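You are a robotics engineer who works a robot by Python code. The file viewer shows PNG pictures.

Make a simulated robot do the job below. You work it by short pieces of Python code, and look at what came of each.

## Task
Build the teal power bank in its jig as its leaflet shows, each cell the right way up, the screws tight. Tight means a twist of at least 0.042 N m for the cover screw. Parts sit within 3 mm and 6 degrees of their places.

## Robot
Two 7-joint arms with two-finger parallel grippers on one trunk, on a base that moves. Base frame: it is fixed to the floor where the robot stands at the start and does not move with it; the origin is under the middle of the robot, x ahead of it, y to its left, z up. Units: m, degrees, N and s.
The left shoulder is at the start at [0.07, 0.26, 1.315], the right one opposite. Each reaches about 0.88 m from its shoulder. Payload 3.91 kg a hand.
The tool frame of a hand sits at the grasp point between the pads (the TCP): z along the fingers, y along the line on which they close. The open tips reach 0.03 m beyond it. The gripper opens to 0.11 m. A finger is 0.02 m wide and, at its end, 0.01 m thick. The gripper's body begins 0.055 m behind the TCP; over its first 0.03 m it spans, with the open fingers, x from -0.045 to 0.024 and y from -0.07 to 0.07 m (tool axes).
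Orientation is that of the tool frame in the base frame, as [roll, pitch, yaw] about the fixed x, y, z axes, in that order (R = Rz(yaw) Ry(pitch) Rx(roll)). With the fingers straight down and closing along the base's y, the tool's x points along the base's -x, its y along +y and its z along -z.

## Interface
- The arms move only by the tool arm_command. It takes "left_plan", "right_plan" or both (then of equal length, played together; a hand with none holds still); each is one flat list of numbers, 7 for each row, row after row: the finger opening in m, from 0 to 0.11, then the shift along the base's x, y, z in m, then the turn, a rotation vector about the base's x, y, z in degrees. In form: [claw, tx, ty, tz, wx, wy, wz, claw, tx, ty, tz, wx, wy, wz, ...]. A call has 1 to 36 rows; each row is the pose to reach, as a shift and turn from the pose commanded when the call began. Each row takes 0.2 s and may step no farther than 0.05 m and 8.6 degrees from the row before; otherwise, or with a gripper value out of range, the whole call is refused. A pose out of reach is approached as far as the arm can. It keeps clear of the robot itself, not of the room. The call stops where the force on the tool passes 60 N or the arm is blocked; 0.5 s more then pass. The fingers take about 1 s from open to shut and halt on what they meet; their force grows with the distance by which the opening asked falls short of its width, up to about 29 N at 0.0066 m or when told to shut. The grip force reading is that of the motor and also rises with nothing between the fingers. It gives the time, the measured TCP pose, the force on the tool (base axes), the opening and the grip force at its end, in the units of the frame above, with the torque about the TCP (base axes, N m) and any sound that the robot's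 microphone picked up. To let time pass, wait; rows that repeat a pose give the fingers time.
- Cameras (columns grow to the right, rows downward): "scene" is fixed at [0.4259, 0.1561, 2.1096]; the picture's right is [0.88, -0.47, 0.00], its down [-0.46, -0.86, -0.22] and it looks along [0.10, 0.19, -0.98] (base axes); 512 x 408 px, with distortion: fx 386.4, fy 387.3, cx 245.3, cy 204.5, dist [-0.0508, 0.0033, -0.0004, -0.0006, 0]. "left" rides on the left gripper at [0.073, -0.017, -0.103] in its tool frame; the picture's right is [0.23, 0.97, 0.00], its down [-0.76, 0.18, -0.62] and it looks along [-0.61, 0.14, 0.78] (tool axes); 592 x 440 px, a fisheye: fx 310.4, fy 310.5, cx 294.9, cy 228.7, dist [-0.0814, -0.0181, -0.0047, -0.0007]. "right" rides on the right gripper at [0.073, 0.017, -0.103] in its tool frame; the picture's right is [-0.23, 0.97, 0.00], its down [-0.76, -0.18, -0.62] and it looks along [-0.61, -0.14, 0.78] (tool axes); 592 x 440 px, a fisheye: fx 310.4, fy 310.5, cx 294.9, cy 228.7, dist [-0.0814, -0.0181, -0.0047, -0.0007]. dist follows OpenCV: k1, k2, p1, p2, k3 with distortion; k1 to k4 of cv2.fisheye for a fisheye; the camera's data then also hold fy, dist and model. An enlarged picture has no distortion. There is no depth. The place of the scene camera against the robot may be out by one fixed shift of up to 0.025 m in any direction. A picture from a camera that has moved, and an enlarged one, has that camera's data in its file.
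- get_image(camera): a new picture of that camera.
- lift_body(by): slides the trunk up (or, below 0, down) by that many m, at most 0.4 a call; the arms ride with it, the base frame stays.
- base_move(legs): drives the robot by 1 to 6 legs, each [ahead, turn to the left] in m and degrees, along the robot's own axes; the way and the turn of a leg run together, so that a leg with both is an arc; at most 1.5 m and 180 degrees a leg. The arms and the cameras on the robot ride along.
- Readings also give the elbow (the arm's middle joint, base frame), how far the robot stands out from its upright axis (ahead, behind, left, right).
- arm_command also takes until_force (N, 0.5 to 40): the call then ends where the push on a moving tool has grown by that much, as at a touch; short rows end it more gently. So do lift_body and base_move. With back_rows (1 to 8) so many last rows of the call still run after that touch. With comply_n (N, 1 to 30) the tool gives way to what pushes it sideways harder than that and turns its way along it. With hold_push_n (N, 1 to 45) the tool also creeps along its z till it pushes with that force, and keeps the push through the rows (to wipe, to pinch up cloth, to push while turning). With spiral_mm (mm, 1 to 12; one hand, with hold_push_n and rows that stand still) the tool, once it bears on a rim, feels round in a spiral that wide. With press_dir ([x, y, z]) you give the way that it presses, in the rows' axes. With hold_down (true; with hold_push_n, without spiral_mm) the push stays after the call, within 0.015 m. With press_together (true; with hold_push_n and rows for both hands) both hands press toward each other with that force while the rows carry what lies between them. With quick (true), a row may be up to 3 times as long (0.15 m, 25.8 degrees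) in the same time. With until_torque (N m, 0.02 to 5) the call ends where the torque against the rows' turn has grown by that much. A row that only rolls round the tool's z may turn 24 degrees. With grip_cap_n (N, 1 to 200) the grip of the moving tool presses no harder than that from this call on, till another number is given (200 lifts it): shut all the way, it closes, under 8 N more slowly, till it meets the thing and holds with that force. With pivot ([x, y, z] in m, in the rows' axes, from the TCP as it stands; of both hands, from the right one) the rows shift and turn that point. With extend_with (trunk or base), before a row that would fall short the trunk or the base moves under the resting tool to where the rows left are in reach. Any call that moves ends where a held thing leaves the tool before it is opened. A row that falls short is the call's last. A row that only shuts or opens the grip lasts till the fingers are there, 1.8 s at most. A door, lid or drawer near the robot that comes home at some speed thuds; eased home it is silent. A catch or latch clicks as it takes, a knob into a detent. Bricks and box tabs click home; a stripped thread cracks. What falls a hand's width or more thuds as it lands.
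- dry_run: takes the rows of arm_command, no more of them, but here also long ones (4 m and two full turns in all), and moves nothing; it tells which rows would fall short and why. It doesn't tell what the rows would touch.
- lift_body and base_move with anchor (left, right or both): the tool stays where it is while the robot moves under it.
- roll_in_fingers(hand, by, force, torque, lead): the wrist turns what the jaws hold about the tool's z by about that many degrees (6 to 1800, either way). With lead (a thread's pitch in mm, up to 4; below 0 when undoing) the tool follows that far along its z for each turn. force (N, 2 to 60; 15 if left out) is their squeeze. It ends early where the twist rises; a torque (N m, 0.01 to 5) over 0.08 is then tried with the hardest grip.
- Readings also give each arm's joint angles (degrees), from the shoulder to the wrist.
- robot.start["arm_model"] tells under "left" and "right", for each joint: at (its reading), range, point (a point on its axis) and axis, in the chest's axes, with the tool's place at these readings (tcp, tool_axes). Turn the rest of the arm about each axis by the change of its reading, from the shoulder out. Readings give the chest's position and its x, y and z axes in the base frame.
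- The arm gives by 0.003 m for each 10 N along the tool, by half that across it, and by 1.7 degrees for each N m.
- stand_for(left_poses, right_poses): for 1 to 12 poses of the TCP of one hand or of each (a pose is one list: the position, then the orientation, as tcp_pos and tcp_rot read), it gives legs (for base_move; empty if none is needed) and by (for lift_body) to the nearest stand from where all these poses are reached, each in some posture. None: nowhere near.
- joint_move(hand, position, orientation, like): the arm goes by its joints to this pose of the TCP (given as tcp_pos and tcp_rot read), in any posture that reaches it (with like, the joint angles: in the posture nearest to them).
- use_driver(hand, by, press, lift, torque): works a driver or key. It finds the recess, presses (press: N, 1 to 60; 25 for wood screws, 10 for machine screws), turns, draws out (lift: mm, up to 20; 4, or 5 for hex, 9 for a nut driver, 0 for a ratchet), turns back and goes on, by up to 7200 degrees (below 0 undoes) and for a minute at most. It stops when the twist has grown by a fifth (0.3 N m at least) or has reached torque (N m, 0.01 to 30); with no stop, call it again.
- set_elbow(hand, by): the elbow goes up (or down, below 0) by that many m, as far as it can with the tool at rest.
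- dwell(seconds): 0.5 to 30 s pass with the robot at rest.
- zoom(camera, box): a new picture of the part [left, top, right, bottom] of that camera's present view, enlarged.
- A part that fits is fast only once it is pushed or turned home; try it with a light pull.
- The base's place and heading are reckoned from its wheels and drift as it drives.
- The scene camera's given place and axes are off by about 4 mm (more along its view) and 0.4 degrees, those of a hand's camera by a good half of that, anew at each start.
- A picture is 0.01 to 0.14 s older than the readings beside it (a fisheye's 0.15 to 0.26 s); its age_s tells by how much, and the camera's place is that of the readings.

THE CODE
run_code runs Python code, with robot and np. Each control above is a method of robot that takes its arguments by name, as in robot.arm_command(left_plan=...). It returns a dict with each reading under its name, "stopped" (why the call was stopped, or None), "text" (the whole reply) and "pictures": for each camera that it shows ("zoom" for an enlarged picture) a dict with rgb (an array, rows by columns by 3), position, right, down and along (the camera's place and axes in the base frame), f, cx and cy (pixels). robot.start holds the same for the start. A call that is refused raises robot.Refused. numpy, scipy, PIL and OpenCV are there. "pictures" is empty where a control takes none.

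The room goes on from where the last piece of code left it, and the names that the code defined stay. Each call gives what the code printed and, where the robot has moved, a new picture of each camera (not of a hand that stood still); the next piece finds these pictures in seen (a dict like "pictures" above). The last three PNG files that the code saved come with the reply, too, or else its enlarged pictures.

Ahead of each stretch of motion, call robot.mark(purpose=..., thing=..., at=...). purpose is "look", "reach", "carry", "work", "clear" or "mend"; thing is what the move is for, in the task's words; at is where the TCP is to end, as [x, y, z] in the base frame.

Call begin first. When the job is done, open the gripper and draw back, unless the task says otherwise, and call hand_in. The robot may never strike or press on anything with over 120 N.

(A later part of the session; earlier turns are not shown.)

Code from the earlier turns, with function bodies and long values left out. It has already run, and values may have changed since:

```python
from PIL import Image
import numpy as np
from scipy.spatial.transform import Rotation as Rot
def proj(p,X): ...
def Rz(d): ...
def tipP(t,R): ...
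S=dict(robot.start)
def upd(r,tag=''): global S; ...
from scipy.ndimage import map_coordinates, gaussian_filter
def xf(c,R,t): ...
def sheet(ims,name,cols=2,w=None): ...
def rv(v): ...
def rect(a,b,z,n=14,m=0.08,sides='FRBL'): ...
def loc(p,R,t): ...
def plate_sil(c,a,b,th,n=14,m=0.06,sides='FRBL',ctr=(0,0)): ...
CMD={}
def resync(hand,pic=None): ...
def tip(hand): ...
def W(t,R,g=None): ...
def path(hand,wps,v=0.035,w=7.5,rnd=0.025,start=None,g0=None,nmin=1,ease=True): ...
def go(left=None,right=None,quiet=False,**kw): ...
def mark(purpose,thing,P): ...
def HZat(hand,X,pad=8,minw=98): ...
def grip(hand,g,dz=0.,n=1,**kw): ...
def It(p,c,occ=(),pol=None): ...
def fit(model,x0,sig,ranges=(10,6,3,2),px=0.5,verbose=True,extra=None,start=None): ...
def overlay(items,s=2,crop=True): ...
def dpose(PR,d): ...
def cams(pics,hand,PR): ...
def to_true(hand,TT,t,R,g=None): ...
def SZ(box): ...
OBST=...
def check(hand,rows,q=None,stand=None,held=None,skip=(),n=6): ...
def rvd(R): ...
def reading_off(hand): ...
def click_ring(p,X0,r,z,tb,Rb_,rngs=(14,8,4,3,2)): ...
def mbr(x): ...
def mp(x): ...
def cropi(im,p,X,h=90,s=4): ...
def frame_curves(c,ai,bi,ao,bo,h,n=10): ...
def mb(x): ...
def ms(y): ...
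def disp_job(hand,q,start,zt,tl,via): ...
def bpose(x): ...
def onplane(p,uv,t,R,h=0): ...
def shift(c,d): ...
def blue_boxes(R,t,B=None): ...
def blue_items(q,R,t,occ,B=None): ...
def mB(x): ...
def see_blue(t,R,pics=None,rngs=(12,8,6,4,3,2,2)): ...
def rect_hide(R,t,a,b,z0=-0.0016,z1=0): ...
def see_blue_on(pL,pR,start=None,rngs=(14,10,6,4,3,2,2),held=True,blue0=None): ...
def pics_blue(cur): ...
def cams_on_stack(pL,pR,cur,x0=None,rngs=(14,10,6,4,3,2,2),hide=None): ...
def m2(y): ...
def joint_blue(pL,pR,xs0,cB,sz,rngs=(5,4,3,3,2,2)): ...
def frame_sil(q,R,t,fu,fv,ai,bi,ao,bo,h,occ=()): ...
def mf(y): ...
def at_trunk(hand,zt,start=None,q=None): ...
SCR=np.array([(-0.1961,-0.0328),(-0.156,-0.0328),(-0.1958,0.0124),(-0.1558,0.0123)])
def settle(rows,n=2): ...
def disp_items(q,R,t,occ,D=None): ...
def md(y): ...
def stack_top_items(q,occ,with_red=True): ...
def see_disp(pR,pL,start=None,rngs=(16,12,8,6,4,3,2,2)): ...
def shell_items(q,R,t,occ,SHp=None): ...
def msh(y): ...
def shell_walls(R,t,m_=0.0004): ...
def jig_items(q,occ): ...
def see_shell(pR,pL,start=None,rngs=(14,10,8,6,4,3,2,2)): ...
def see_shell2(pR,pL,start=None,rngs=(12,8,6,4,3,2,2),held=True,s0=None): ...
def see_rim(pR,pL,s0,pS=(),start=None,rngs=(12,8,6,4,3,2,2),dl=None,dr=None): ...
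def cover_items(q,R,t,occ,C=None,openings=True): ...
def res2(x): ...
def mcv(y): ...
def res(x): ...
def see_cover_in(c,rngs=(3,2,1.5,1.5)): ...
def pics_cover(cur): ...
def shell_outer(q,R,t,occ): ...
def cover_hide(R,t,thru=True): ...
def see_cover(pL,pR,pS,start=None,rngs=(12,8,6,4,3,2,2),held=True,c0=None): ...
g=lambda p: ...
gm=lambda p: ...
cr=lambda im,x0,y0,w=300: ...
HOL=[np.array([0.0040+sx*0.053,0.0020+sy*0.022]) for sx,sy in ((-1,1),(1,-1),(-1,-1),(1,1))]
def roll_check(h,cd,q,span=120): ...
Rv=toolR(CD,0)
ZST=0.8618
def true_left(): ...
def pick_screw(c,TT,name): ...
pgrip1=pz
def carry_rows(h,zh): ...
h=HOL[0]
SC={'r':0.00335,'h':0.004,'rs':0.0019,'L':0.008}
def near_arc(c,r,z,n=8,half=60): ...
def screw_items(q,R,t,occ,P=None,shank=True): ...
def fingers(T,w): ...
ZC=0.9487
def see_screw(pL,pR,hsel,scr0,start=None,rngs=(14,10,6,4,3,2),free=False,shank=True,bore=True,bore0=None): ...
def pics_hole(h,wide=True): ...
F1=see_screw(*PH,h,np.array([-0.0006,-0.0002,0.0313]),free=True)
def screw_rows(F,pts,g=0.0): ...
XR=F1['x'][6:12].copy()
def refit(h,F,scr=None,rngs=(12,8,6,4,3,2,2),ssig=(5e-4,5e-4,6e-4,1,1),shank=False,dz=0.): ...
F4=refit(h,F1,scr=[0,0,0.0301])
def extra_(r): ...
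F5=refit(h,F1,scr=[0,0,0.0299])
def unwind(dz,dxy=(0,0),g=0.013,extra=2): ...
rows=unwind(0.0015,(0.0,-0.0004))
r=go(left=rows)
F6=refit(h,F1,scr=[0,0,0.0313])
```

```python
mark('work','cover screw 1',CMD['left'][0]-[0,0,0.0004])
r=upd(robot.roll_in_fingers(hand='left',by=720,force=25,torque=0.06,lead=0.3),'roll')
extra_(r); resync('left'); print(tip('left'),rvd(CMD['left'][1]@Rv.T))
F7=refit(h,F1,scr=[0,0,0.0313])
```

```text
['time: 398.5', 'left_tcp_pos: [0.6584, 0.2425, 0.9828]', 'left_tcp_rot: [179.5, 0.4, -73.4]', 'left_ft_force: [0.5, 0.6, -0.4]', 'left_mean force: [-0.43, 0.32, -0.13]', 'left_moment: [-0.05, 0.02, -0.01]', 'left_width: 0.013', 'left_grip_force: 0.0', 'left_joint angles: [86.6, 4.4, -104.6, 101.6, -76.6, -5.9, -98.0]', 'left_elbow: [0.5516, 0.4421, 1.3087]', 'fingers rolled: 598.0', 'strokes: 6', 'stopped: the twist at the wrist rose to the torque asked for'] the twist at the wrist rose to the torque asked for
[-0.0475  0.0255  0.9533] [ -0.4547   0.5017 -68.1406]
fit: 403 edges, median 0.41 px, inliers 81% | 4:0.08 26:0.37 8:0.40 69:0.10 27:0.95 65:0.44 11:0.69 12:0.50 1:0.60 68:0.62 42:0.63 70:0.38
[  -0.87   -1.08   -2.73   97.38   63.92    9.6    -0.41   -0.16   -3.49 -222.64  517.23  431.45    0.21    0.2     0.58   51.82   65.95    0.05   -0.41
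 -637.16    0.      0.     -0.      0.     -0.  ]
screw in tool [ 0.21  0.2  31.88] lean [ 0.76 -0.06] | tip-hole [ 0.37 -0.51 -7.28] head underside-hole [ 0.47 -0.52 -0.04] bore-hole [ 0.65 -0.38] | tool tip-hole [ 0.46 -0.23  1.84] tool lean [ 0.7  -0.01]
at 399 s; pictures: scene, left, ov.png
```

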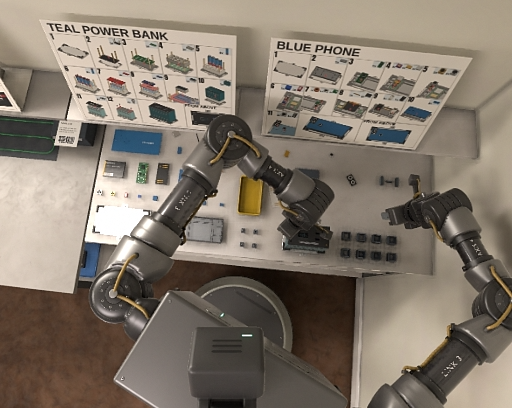

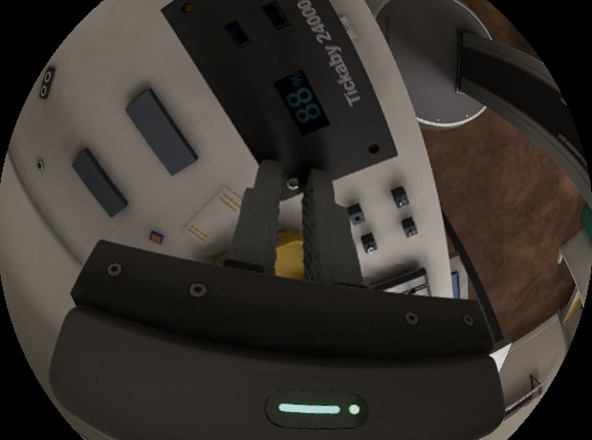

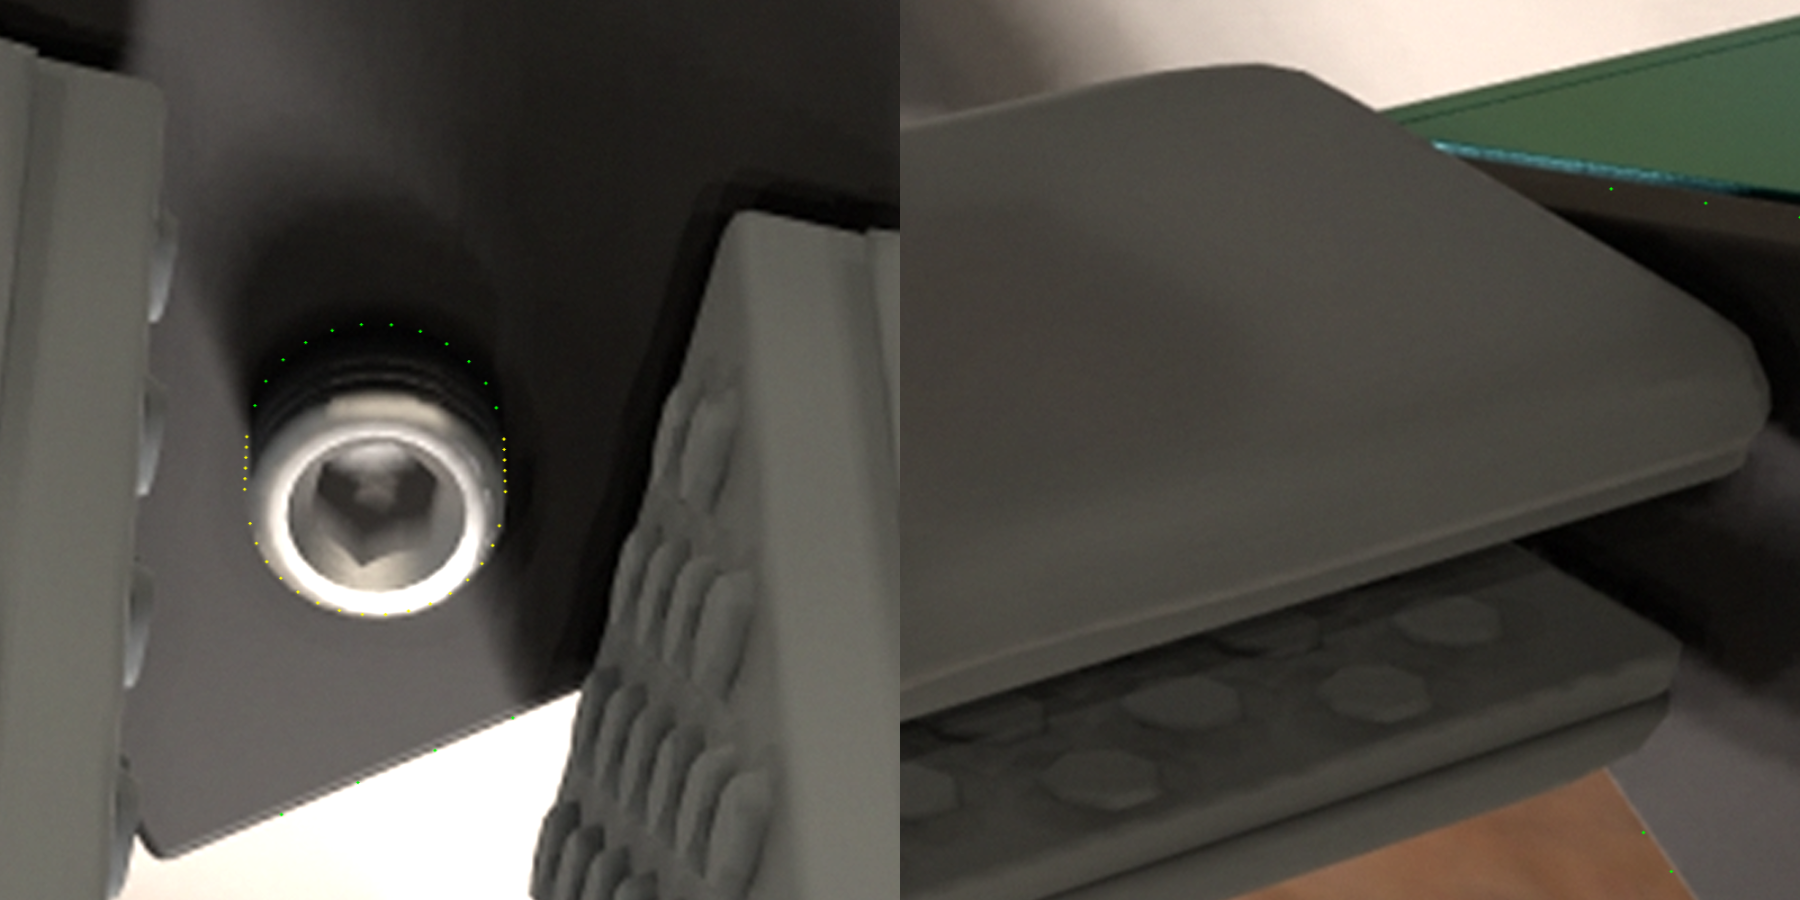

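```python
a_=robot.get_image(camera='left'); print(a_.keys(), a_['text'][:300])
def hex_angle(F,pic=None):
    q=cams([pic or F['PH'][0][0]],'left',F['TL'])[0]; c=F['ts']+[0,0,SC['h']]
    gx,gy=np.meshgrid(np.linspace(-0.004,0.004,400),np.linspace(0.004,-0.004,400)); X=np.c_[gx.ravel(),gy.ravel(),0*gx.ravel()]+c; uv=proj(q,X)
    im=np.stack([map_coordinates(q['rgb'][...,k].astype(float),[uv[:,1],uv[:,0]],order=3) for k in range(3)],-1).reshape(400,400,3)
    return np.clip(255*(np.clip(im,0,255)/255)**0.6,0,255).astype(np.uint8)
sheet([hex_angle(F) for F in (F4,F5,F6,F7)],'hex.png',4)
```

```text
dict_keys(['stopped', 'text', 'taken', 'pictures']) taken
at 399 s; pictures: hex.png
```

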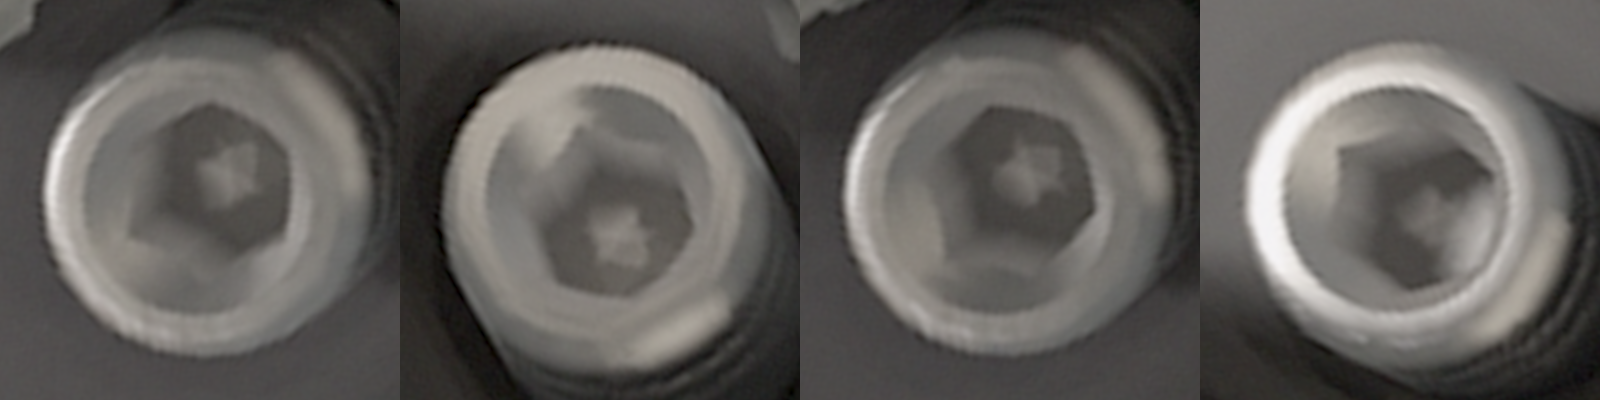

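```python
mark('work','cover screw 1',CMD['left'][0])
r=upd(robot.roll_in_fingers(hand='left',by=120,force=28,torque=0.075,lead=0.1),'roll')
extra_(r); resync('left'); print(tip('left'),rvd(CMD['left'][1]@Rv.T))
F8=refit(h,F1,scr=[0,0,0.0318])
sheet([hex_angle(F) for F in (F7,F8)],'hex.png',2)
```

```text
['time: 412.1', 'left_tcp_pos: [0.6587, 0.2425, 0.9826]', 'left_tcp_rot: [179.7, 1.0, -54.1]', 'left_ft_force: [0.1, 0.2, 0.1]', 'left_mean force: [-0.37, -0.13, 0.2]', 'left_moment: [0.0, -0.02, 0.01]', 'left_width: 0.0117', 'left_grip_force: 0.1', 'left_joint angles: [85.1, 4.4, -102.4, 100.8, -79.2, -6.6, -79.4]', 'left_elbow: [0.5495, 0.4394, 1.2993]', 'fingers rolled: 38.0', 'strokes: 2', 'stopped: the twist at the wrist rose to the torque asked for'] the twist at the wrist rose to the torque asked for
[-0.0473  0.0255  0.9531] [ -0.4312   0.98   -48.8789]
fit: 378 edges, median 0.40 px, inliers 87% | 5:0.19 26:0.65 9:0.35 55:0.06 14:0.61 62:0.45 12:0.99 11:0.41 1:0.36 9:0.30 2:0.88 60:0.54 42:0.54 70:0.39
[  -0.52   -0.99   -2.35   27.78   43.25   23.38   -0.66   -0.45   -3.14 -314.43  406.83  468.31    0.02    0.16    0.04  150.66 -119.05    0.25   -0.12
 -543.42    0.      0.     -0.      0.      0.  ]
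screw in tool [ 0.02  0.16 31.84] lean [ 0.96 -0.19] | tip-hole [ 0.69 -0.48 -7.03] head underside-hole [ 0.81 -0.5   0.21] bore-hole [ 0.65 -0.38] | tool tip-hole [ 0.88 -0.34  2.05] tool lean [ 1.08 -0.04]
at 412 s; pictures: scene, left, ov.png, hex.png
```

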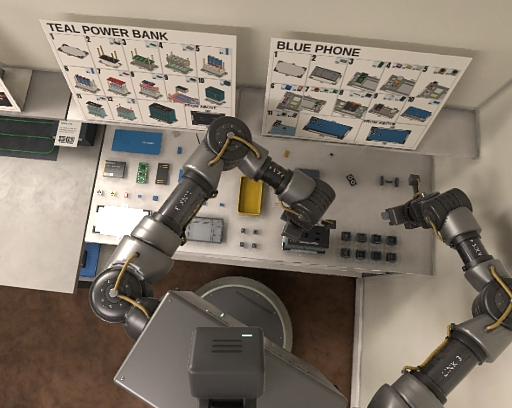

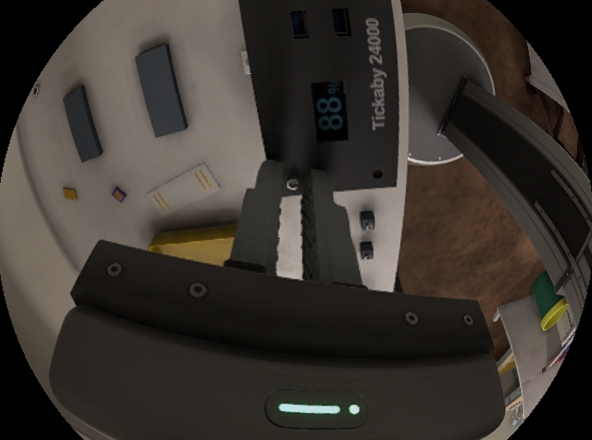

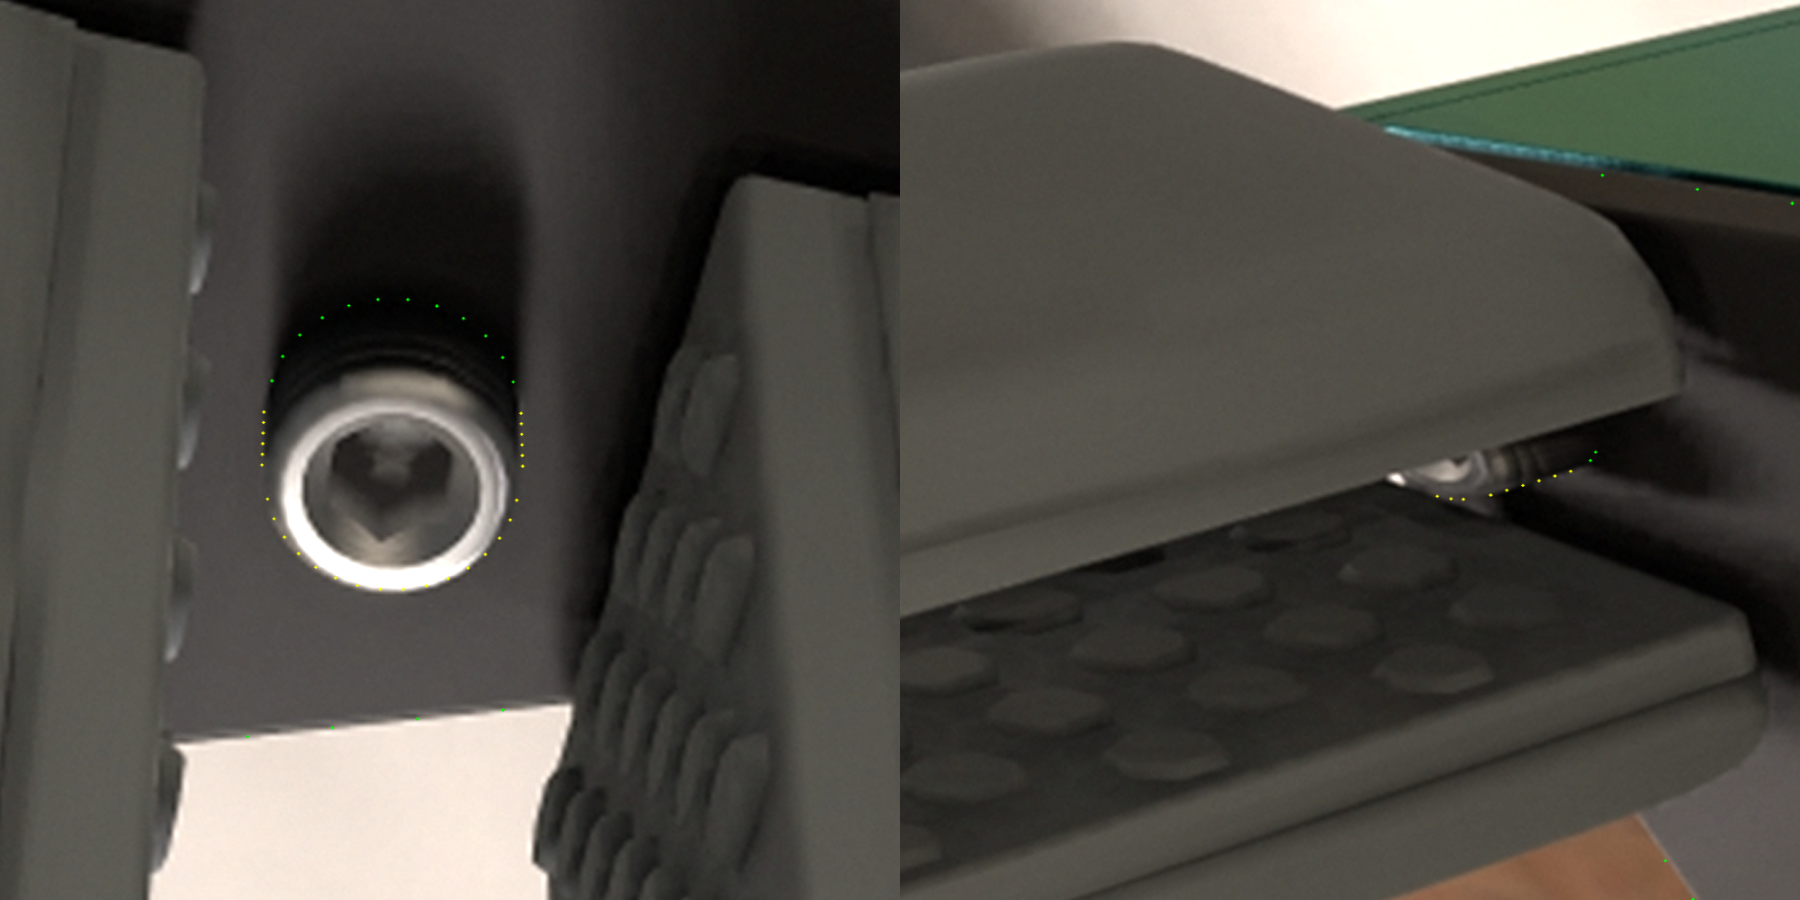

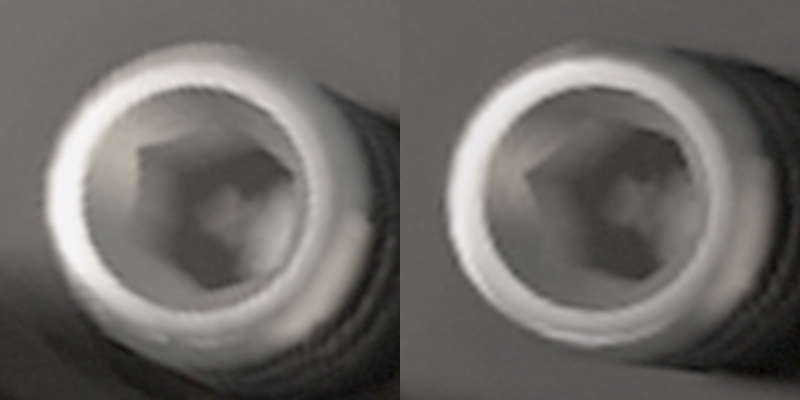

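```python
def to_screw(s,name):
    t_=tip('left'); R_=CMD['left'][1]
    wp=[W(t_+[0,0,0.018],R_,0.014),W([-0.085,(t_[1]+s[1])/2,0.975],Rot.from_rotvec(0.6*Rot.from_matrix(Rv@R_.T).as_rotvec()).as_matrix()@R_,0.018),W([s[0]+0.005,s[1],0.94],Rv,0.018),W([s[0],s[1],0.880],Rv,0.018)]
    rows=settle(path('left',wp,g0=0.013,rnd=0.015)+[W([s[0],s[1],0.877],Rv,0.018)],2)
    print(np.array([r_[0]+0.03*r_[1][:,2] for r_ in rows]).round(3).tolist()); check('left',rows)
    mark('reach',name,tipP(np.array([s[0],s[1],0.864]),Rv))
    return go(left=rows)
def see_stand(s):
    pz=HZat('left',np.array([[s[0]+du,s[1]+dv,z] for du in (-.012,.012) for dv in (-.012,.012) for z in (0.85,0.877)]),6)
    dl=reading_off('left')*[0.7,0.7,1,0.8,0.8,0.8]; c0=np.array([s[0],s[1],ZST])
    def m(x):
        T_=dpose(CMD['left'],x[:6]); q=cams([pz],'left',T_)[0]; fb=fingers(T_,S['left_width']-0.001); R_=Rz(x[6]); c=loc(q,R_,c0); hb=[(np.eye(3),c0,[-0.0036,-0.0036,0],[0.0036,0.0036,0.0043])]
        return [It(q,xf(rect(0.0061,0.0061,0,10),R_,c0),fb+hb),It(q,xf(plate_sil(c,0.0061,0.0061,0.0138,10),R_,c0),fb+hb)]+screw_items(q,np.eye(3),c0+[x[7],x[8],0],fb,shank=False)
    x,sd=fit(m,np.r_[dl,0,0,0],[0.001,0.001,0.0006]+[0.15]*3+[1,0.0001,0.0001],ranges=(14,8,5,3,2))
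    T_=dpose(CMD['left'],x[:6]); print((x*1000).round(2),'tool tip - head underside',((T_[0]+0.03*T_[1][:,2]-c0-[x[7],x[8],0])*1000).round(2))
    Image.fromarray(overlay(m(x),s=1.5)[0]).save('ov.png') if False else sheet(overlay(m(x)),'ov.png',1,w=800)
    return c0+[x[7],x[8],0],T_
s=SCR[1]; r=to_screw(s,'cover screw 2'); c_,TT=see_stand(s)
sz=SZ([275,208,340,258]); pr=HZat('right',np.array([[HOL[0][0],HOL[0][1],z] for z in (0.947,0.96)]),3,minw=40); sheet([gm(sz),gm(pr)],'raw.png',2,w=900)
```

```text
[[-0.047, 0.025, 0.963], [-0.053, 0.021, 0.972], [-0.062, 0.014, 0.973], [-0.071, 0.007, 0.974], [-0.08, 0.0, 0.974], [-0.095, -0.008, 0.969], [-0.119, -0.019, 0.957], [-0.142, -0.029, 0.945], [-0.153, -0.033, 0.92], [-0.155, -0.033, 0.891], [-0.156, -0.033, 0.88], [-0.156, -0.033, 0.877], [-0.156, -0.033, 0.877], [-0.156, -0.033, 0.877]]
left 14 rows err 0.0000 margin 0 end [  72.   14. -107.  120.  -80.  -26.  -21.] [-0.31  0.14  1.22] screws 9@11 stack 11@0 leaf 67@11 tray 73@11 shelf 80@11 phone 87@11
left tip [-156.8  -32.3  877.7] off [-0.8  0.5  0.7] [0.  0.1 0.2] w 18.2 grip 0.1 F [0.3 0.3 0.3] M [-0.01 -0.01  0.02]
   q [81, 10, -120, 121, -67, -23, -18] elbow [-0.29  0.14  1.27] clear 0.080 leaf trunk 1.339
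   t 415.0 stopped: None ['left_mean force: [0.41, -0.55, 0.05]', 'right_mean force: [0.27, -0.22, 0.38]', "left joints allow a turn about the tool's z of: [160.0, -190.0]"]
fit: 102 edges, median 0.61 px, inliers 71% | 32:0.72 37:0.36 21:1.22 12:0.64
[ -1.27  -1.05  -2.53  52.27 126.63 148.48 -11.23   0.04   0.01] tool tip - head underside [-1.38 -1.04 12.67]
at 415 s; pictures: scene, left, ov.png, raw.png
```

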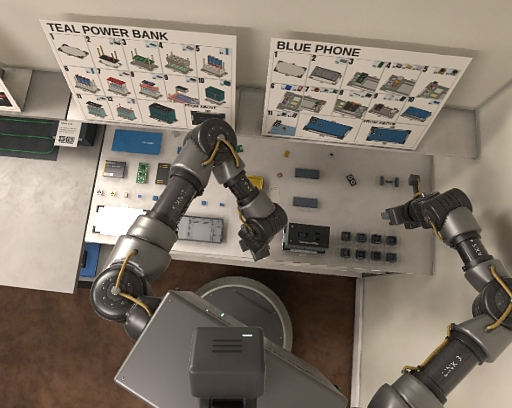

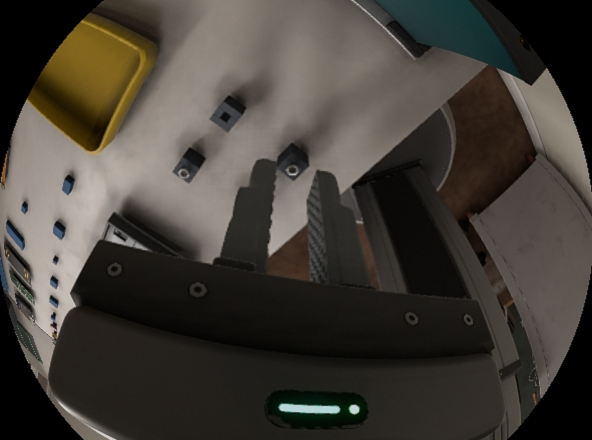

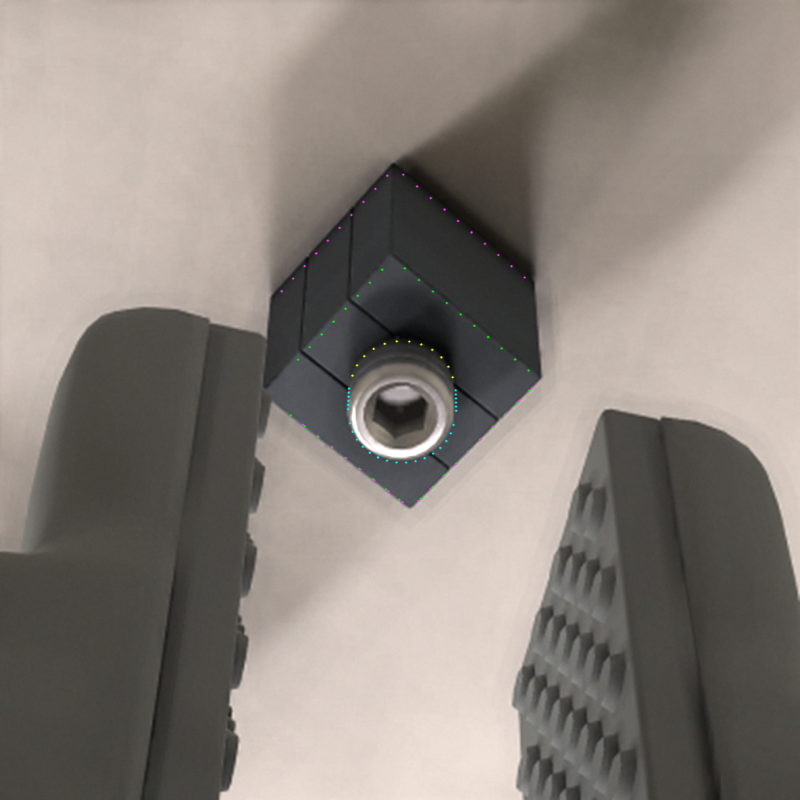

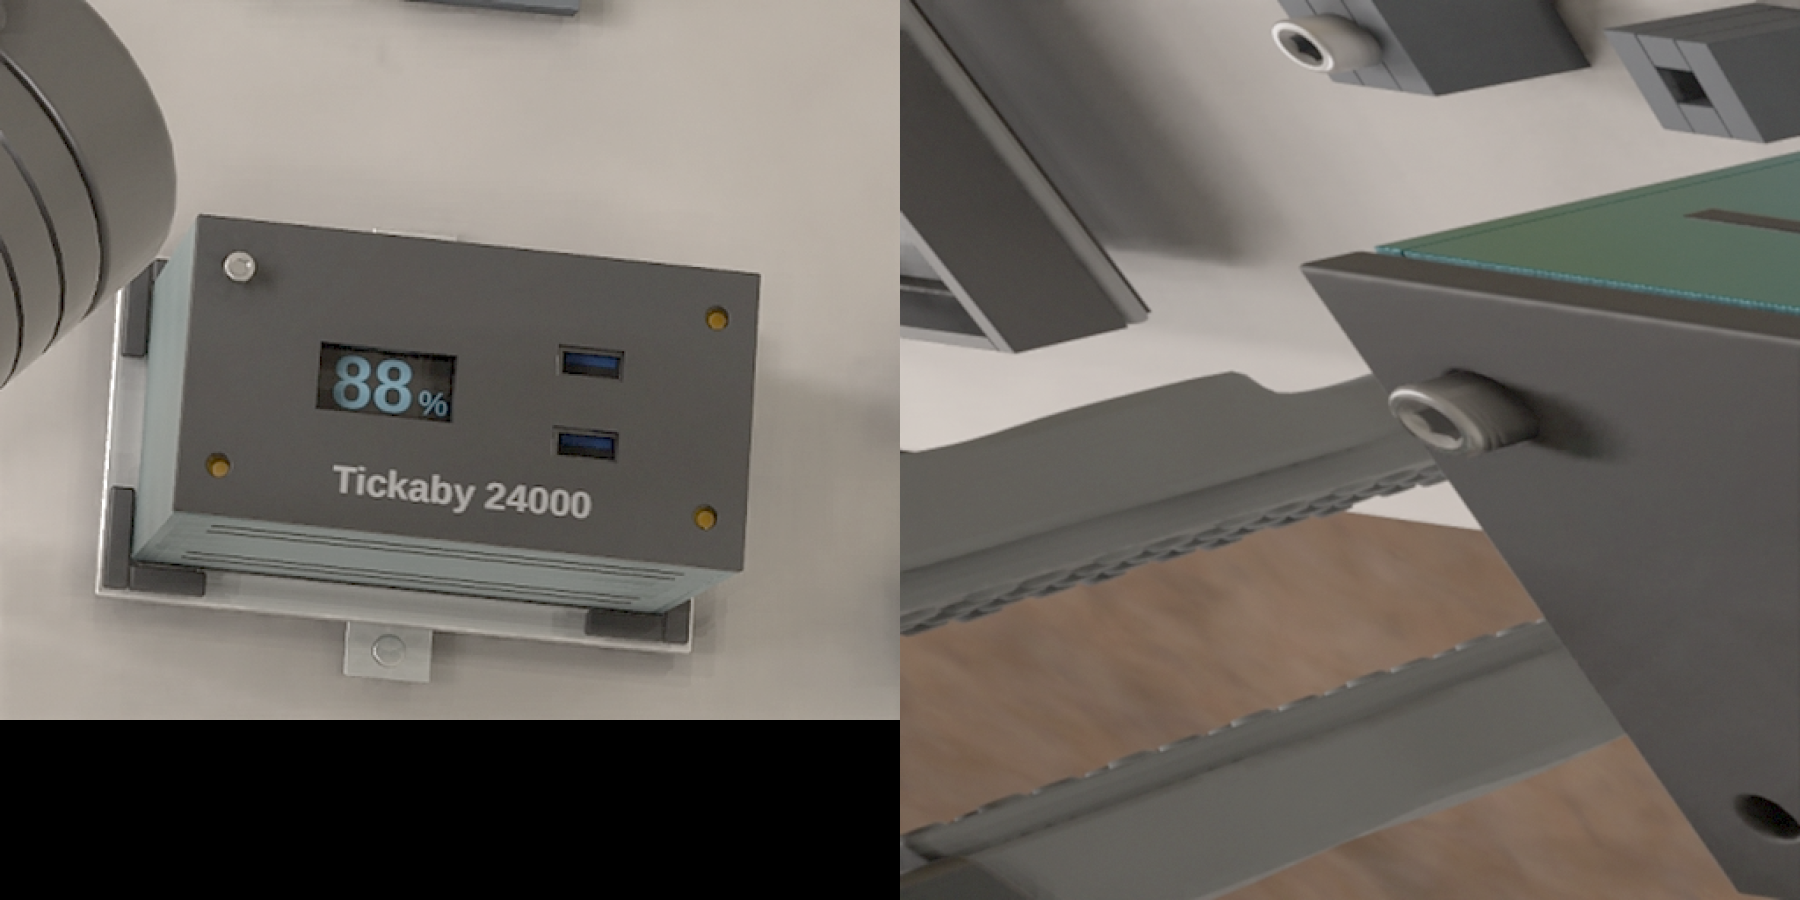

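```python
def see_stand(s):
    pz=HZat('left',np.array([[s[0]+du,s[1]+dv,z] for du in (-.012,.012) for dv in (-.012,.012) for z in (0.85,0.877)]),6)
    dl=reading_off('left')*[0.7,0.7,1,0.8,0.8,0.8]+[0,0,0.0004,0,0,0]; c0=np.array([s[0],s[1],ZST])
    def m(x):
        T_=dpose(CMD['left'],x[:6]); q=cams([pz],'left',T_)[0]; fb=fingers(T_,S['left_width']-0.001); R_=Rz(x[6]); c=loc(q,R_,c0); hb=[(np.eye(3),c0,[-0.0036,-0.0036,0],[0.0036,0.0036,0.0043])]; a_=x[9]
        return [It(q,xf(rect(a_,a_,0,10),R_,c0),fb+hb),It(q,xf(plate_sil(c,a_,a_,x[10],10),R_,c0),fb+hb)]+screw_items(q,np.eye(3),c0+[x[7],x[8],x[11]],fb,shank=False)
    x,sd=fit(m,np.r_[dl,0,0,0,0.0062,0.0138,0],[0.001,0.001,0.0001]+[0.1]*3+[1,0.0001,0.0001,0.0002,0.0004,0.0003],ranges=(14,8,5,3,2))
    T_=dpose(CMD['left'],x[:6]); print((x*1000).round(2),'tool tip - head underside',((T_[0]+0.03*T_[1][:,2]-c0-[x[7],x[8],x[11]])*1000).round(2))
    sheet(overlay(m(x)),'ov.png',1,w=800)
    return c0+[x[7],x[8],0],T_
c_,TT=see_stand(s)
```

```text
fit: 112 edges, median 0.32 px, inliers 88% | 36:0.24 38:0.39 26:0.48 12:0.90
[ -0.67  -0.56  -0.88 -31.74  82.69 147.42 108.3    0.04  -0.01   6.27  14.02  -0.26] tool tip - head underside [-0.75 -0.57 14.58]
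at 415 s; pictures: ov.png
```

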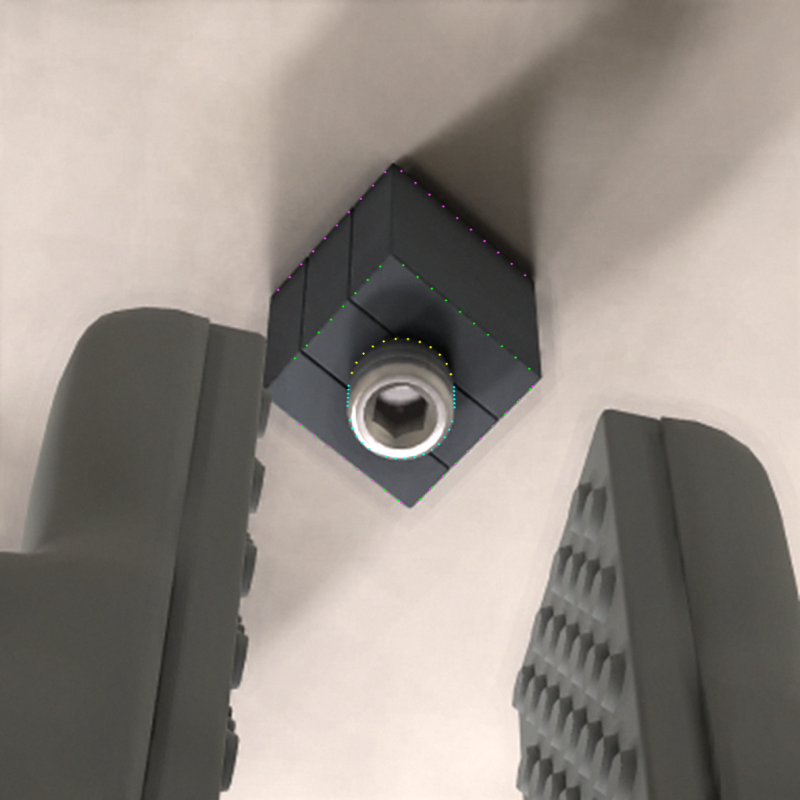

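```python
def pick_screw(c,TT,name):
    rows=[to_true('left',TT,np.array([c[0],c[1],z]),Rv,g_) for z,g_ in ((0.872,0.015),(0.8675,0.014),(0.8648,0.014),(ZST+0.0018,0.014))]
    mark('reach',name,rows[-1][0])
    r=go(left=rows,until_force=3)
    if r['stopped']: return r
    return grip('left',0.0)
r=pick_screw(c_,TT,'cover screw 2')
pz=HZat('left',np.array([[s[0]+du,s[1]+dv,z] for du in (-.012,.012) for dv in (-.012,.012) for z in (0.85,0.87)]),6)
sheet([gm(pgrip1),gm(pz)],'scr.png',2,w=800)
```

```text
left tip [-155.1  -31.8  865.1] off [0.3 0.4 0.6] [0.  0.2 0.3] w 14.1 grip 0.1 F [-0.1  0.1  0.2] M [0.02 0.02 0.02]
   q [80, 10, -120, 119, -66, -24, -20] elbow [-0.29  0.14  1.26] clear 0.079 leaf trunk 1.339
   t 416.1 stopped: None ["left joints allow a turn about the tool's z of: [150.0, -190.0]"]
left tip [-155.5  -31.6  864.8] off [-0.1  0.6  0.3] [0.  0.2 0.3] w 5.0 grip 28.9 F [ 0.7  0.4 -0.1] M [-0.01  0.01 -0.07]
   q [80, 10, -120, 119, -66, -24, -20] elbow [-0.29  0.14  1.26] clear 0.079 leaf trunk 1.339
   t 416.7 stopped: None ['left_mean force: [0.44, -0.18, -0.22]', 'right_mean force: [0.0, 0.13, -0.34]', "left joints allow a turn about the tool's z of: [150.0, -190.0]"]
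at 417 s; pictures: scene, left, scr.png
```

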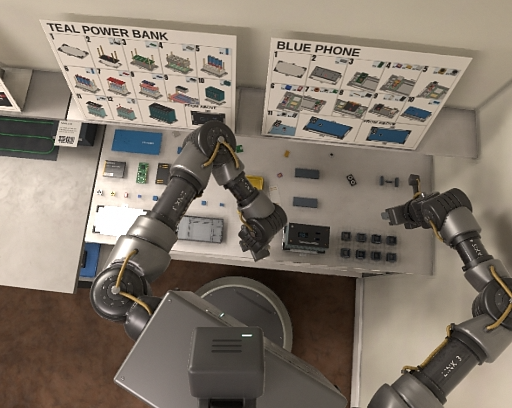

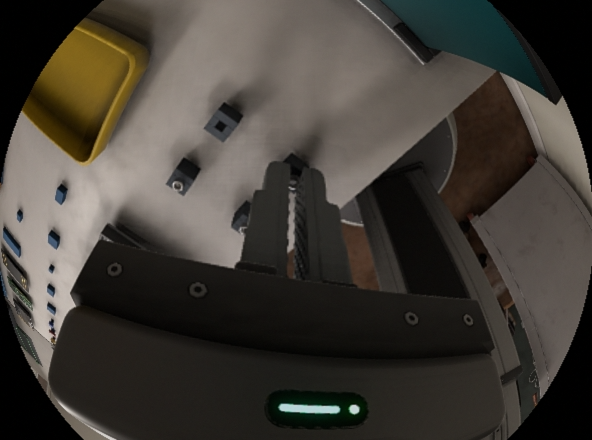

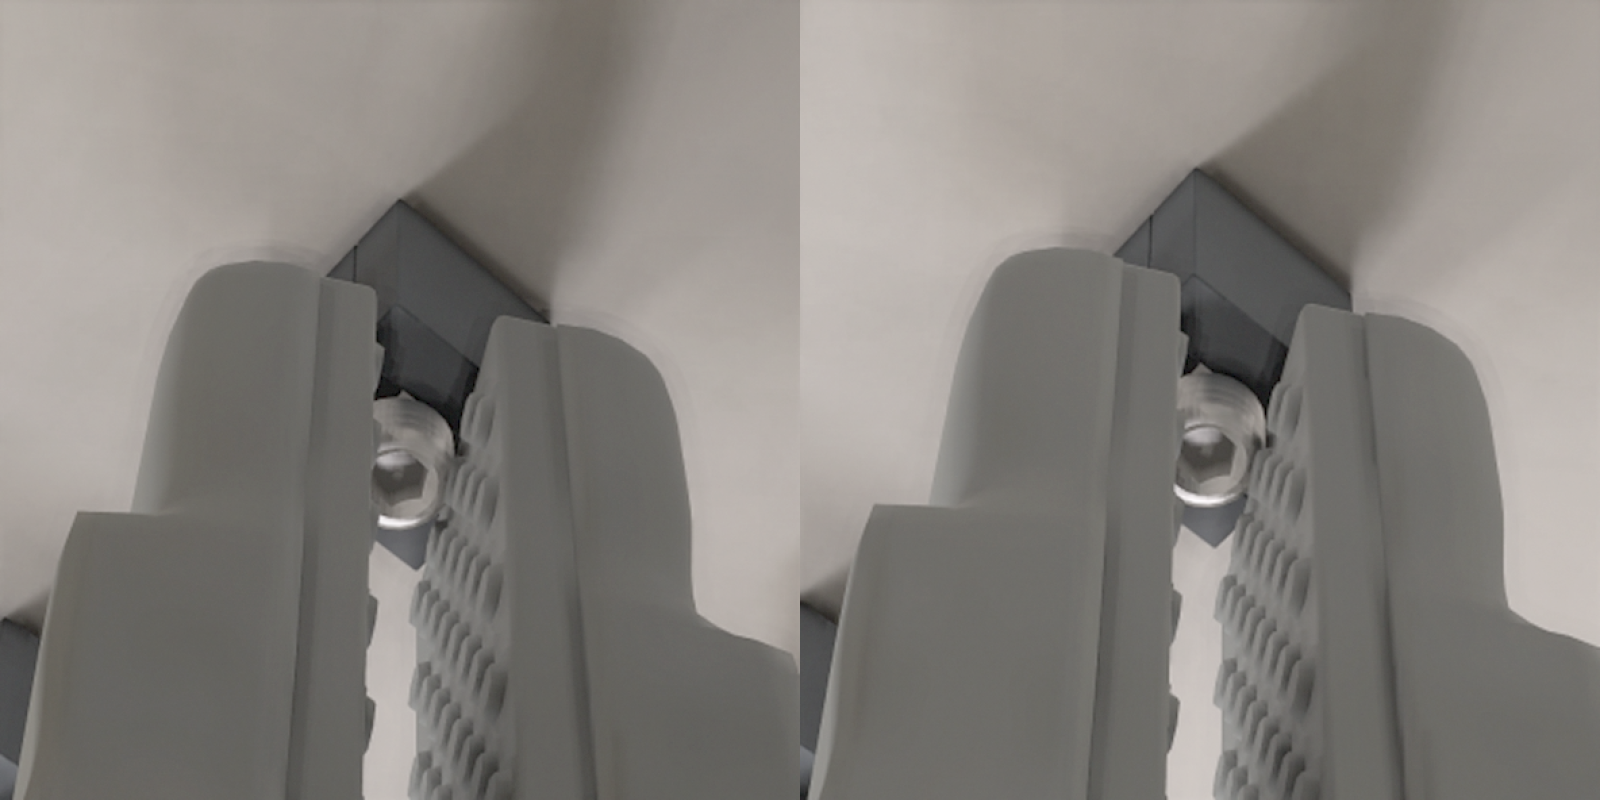

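```python
OBST['stack']=([-0.059,-0.032,0.847],[0.067,0.036,0.953])
COV=np.array([0.0040,0.0023,ZC])
h=HOL[1]; rows=carry_rows(h,0.970)
print(np.array([r_[0]+0.03*r_[1][:,2] for r_ in rows]).round(3).tolist())
check('left',rows,skip=('screws',))
mark('carry','cover screw 2',tipP(np.array([h[0],h[1],0.957]),Rv))
r=go(left=rows)
PH=pics_hole(h)
st_=np.r_[reading_off('left')*[0.7,0.7,1,0.8,0.8,0.8]+[0,0,-0.0008,0,0,0],XR,np.zeros(13)]; st_[19]=-0.5
G1=see_screw(*PH,h,np.array([0,0,0.0314]),xr=XR,start=st_,bore0=(0.0003,0.0))
sheet(overlay(G1['m'](G1['x'])),'ov.png',2,w=900)
```

```text
[[-0.155, -0.032, 0.867], [-0.155, -0.032, 0.873], [-0.155, -0.032, 0.882], [-0.154, -0.032, 0.893], [-0.15, -0.032, 0.921], [-0.144, -0.032, 0.95], [-0.121, -0.03, 0.967], [-0.094, -0.027, 0.98], [-0.064, -0.025, 0.985], [-0.033, -0.024, 0.985], [-0.003, -0.022, 0.985], [0.028, -0.021, 0.985], [0.053, -0.02, 0.98], [0.057, -0.02, 0.972], [0.057, -0.02, 0.97], [0.057, -0.02, 0.97], [0.057, -0.02, 0.97]]
left 17 rows err 0.0000 margin 9 end [  93.  -14. -111.   85.  -69.    5.  -28.] [-0.15  0.06  1.35] stack 15@14 tray 75@0 leaf 79@0 phone 89@0 bench 105@0 cells 111@14
left tip [ 55.9 -19.2 969.5] off [-1.   0.8 -0.5] [0.  0.1 0.2] w 4.9 grip 28.7 F [0.3 0.4 0.9] M [-0.02 -0.    0.03]
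   q [93, -13, -110, 85, -70, 4, -28] elbow [-0.15  0.07  1.35] clear 0.175 leaf trunk 1.339
   t 420.2 stopped: None ['left_mean force: [0.27, 0.49, -0.18]', 'right_mean force: [-0.3, 0.36, 0.41]', "left joints allow a turn about the tool's z of: [160.0, -200.0]"]
fit: 484 edges, median 0.44 px, inliers 80% | 11:0.16 5:0.53 7:0.09 7:0.20 4:0.08 6:0.41 11:0.47 8:0.59 62:0.17 30:0.87 66:0.22 4:1.49 11:0.89 16:1.39 8:0.63 7:1.22 10:0.55 7:0.24 84:0.78 50:0.47 70:0.33
[    0.12    -0.33    -3.71   177.27   241.85    61.81    -0.88    -0.5     -3.32  -283.45   423.33   505.09     0.82     0.04    -1.01 -1330.99  -409.01
     0.26    -0.08  -614.2      0.66     0.31    -0.      -0.      -0.  ]
screw in tool [ 0.82  0.04 30.39] lean [-0.17  1.15] | tip-hole [0.73 0.32 9.97] head underside-hole [ 0.71  0.47 17.2 ] bore-hole [0.96 0.31] | tool tip-hole [-0.03  0.11 17.59] tool lean [ 0.24 -0.18]
at 420 s; pictures: scene, left, ov.png
```

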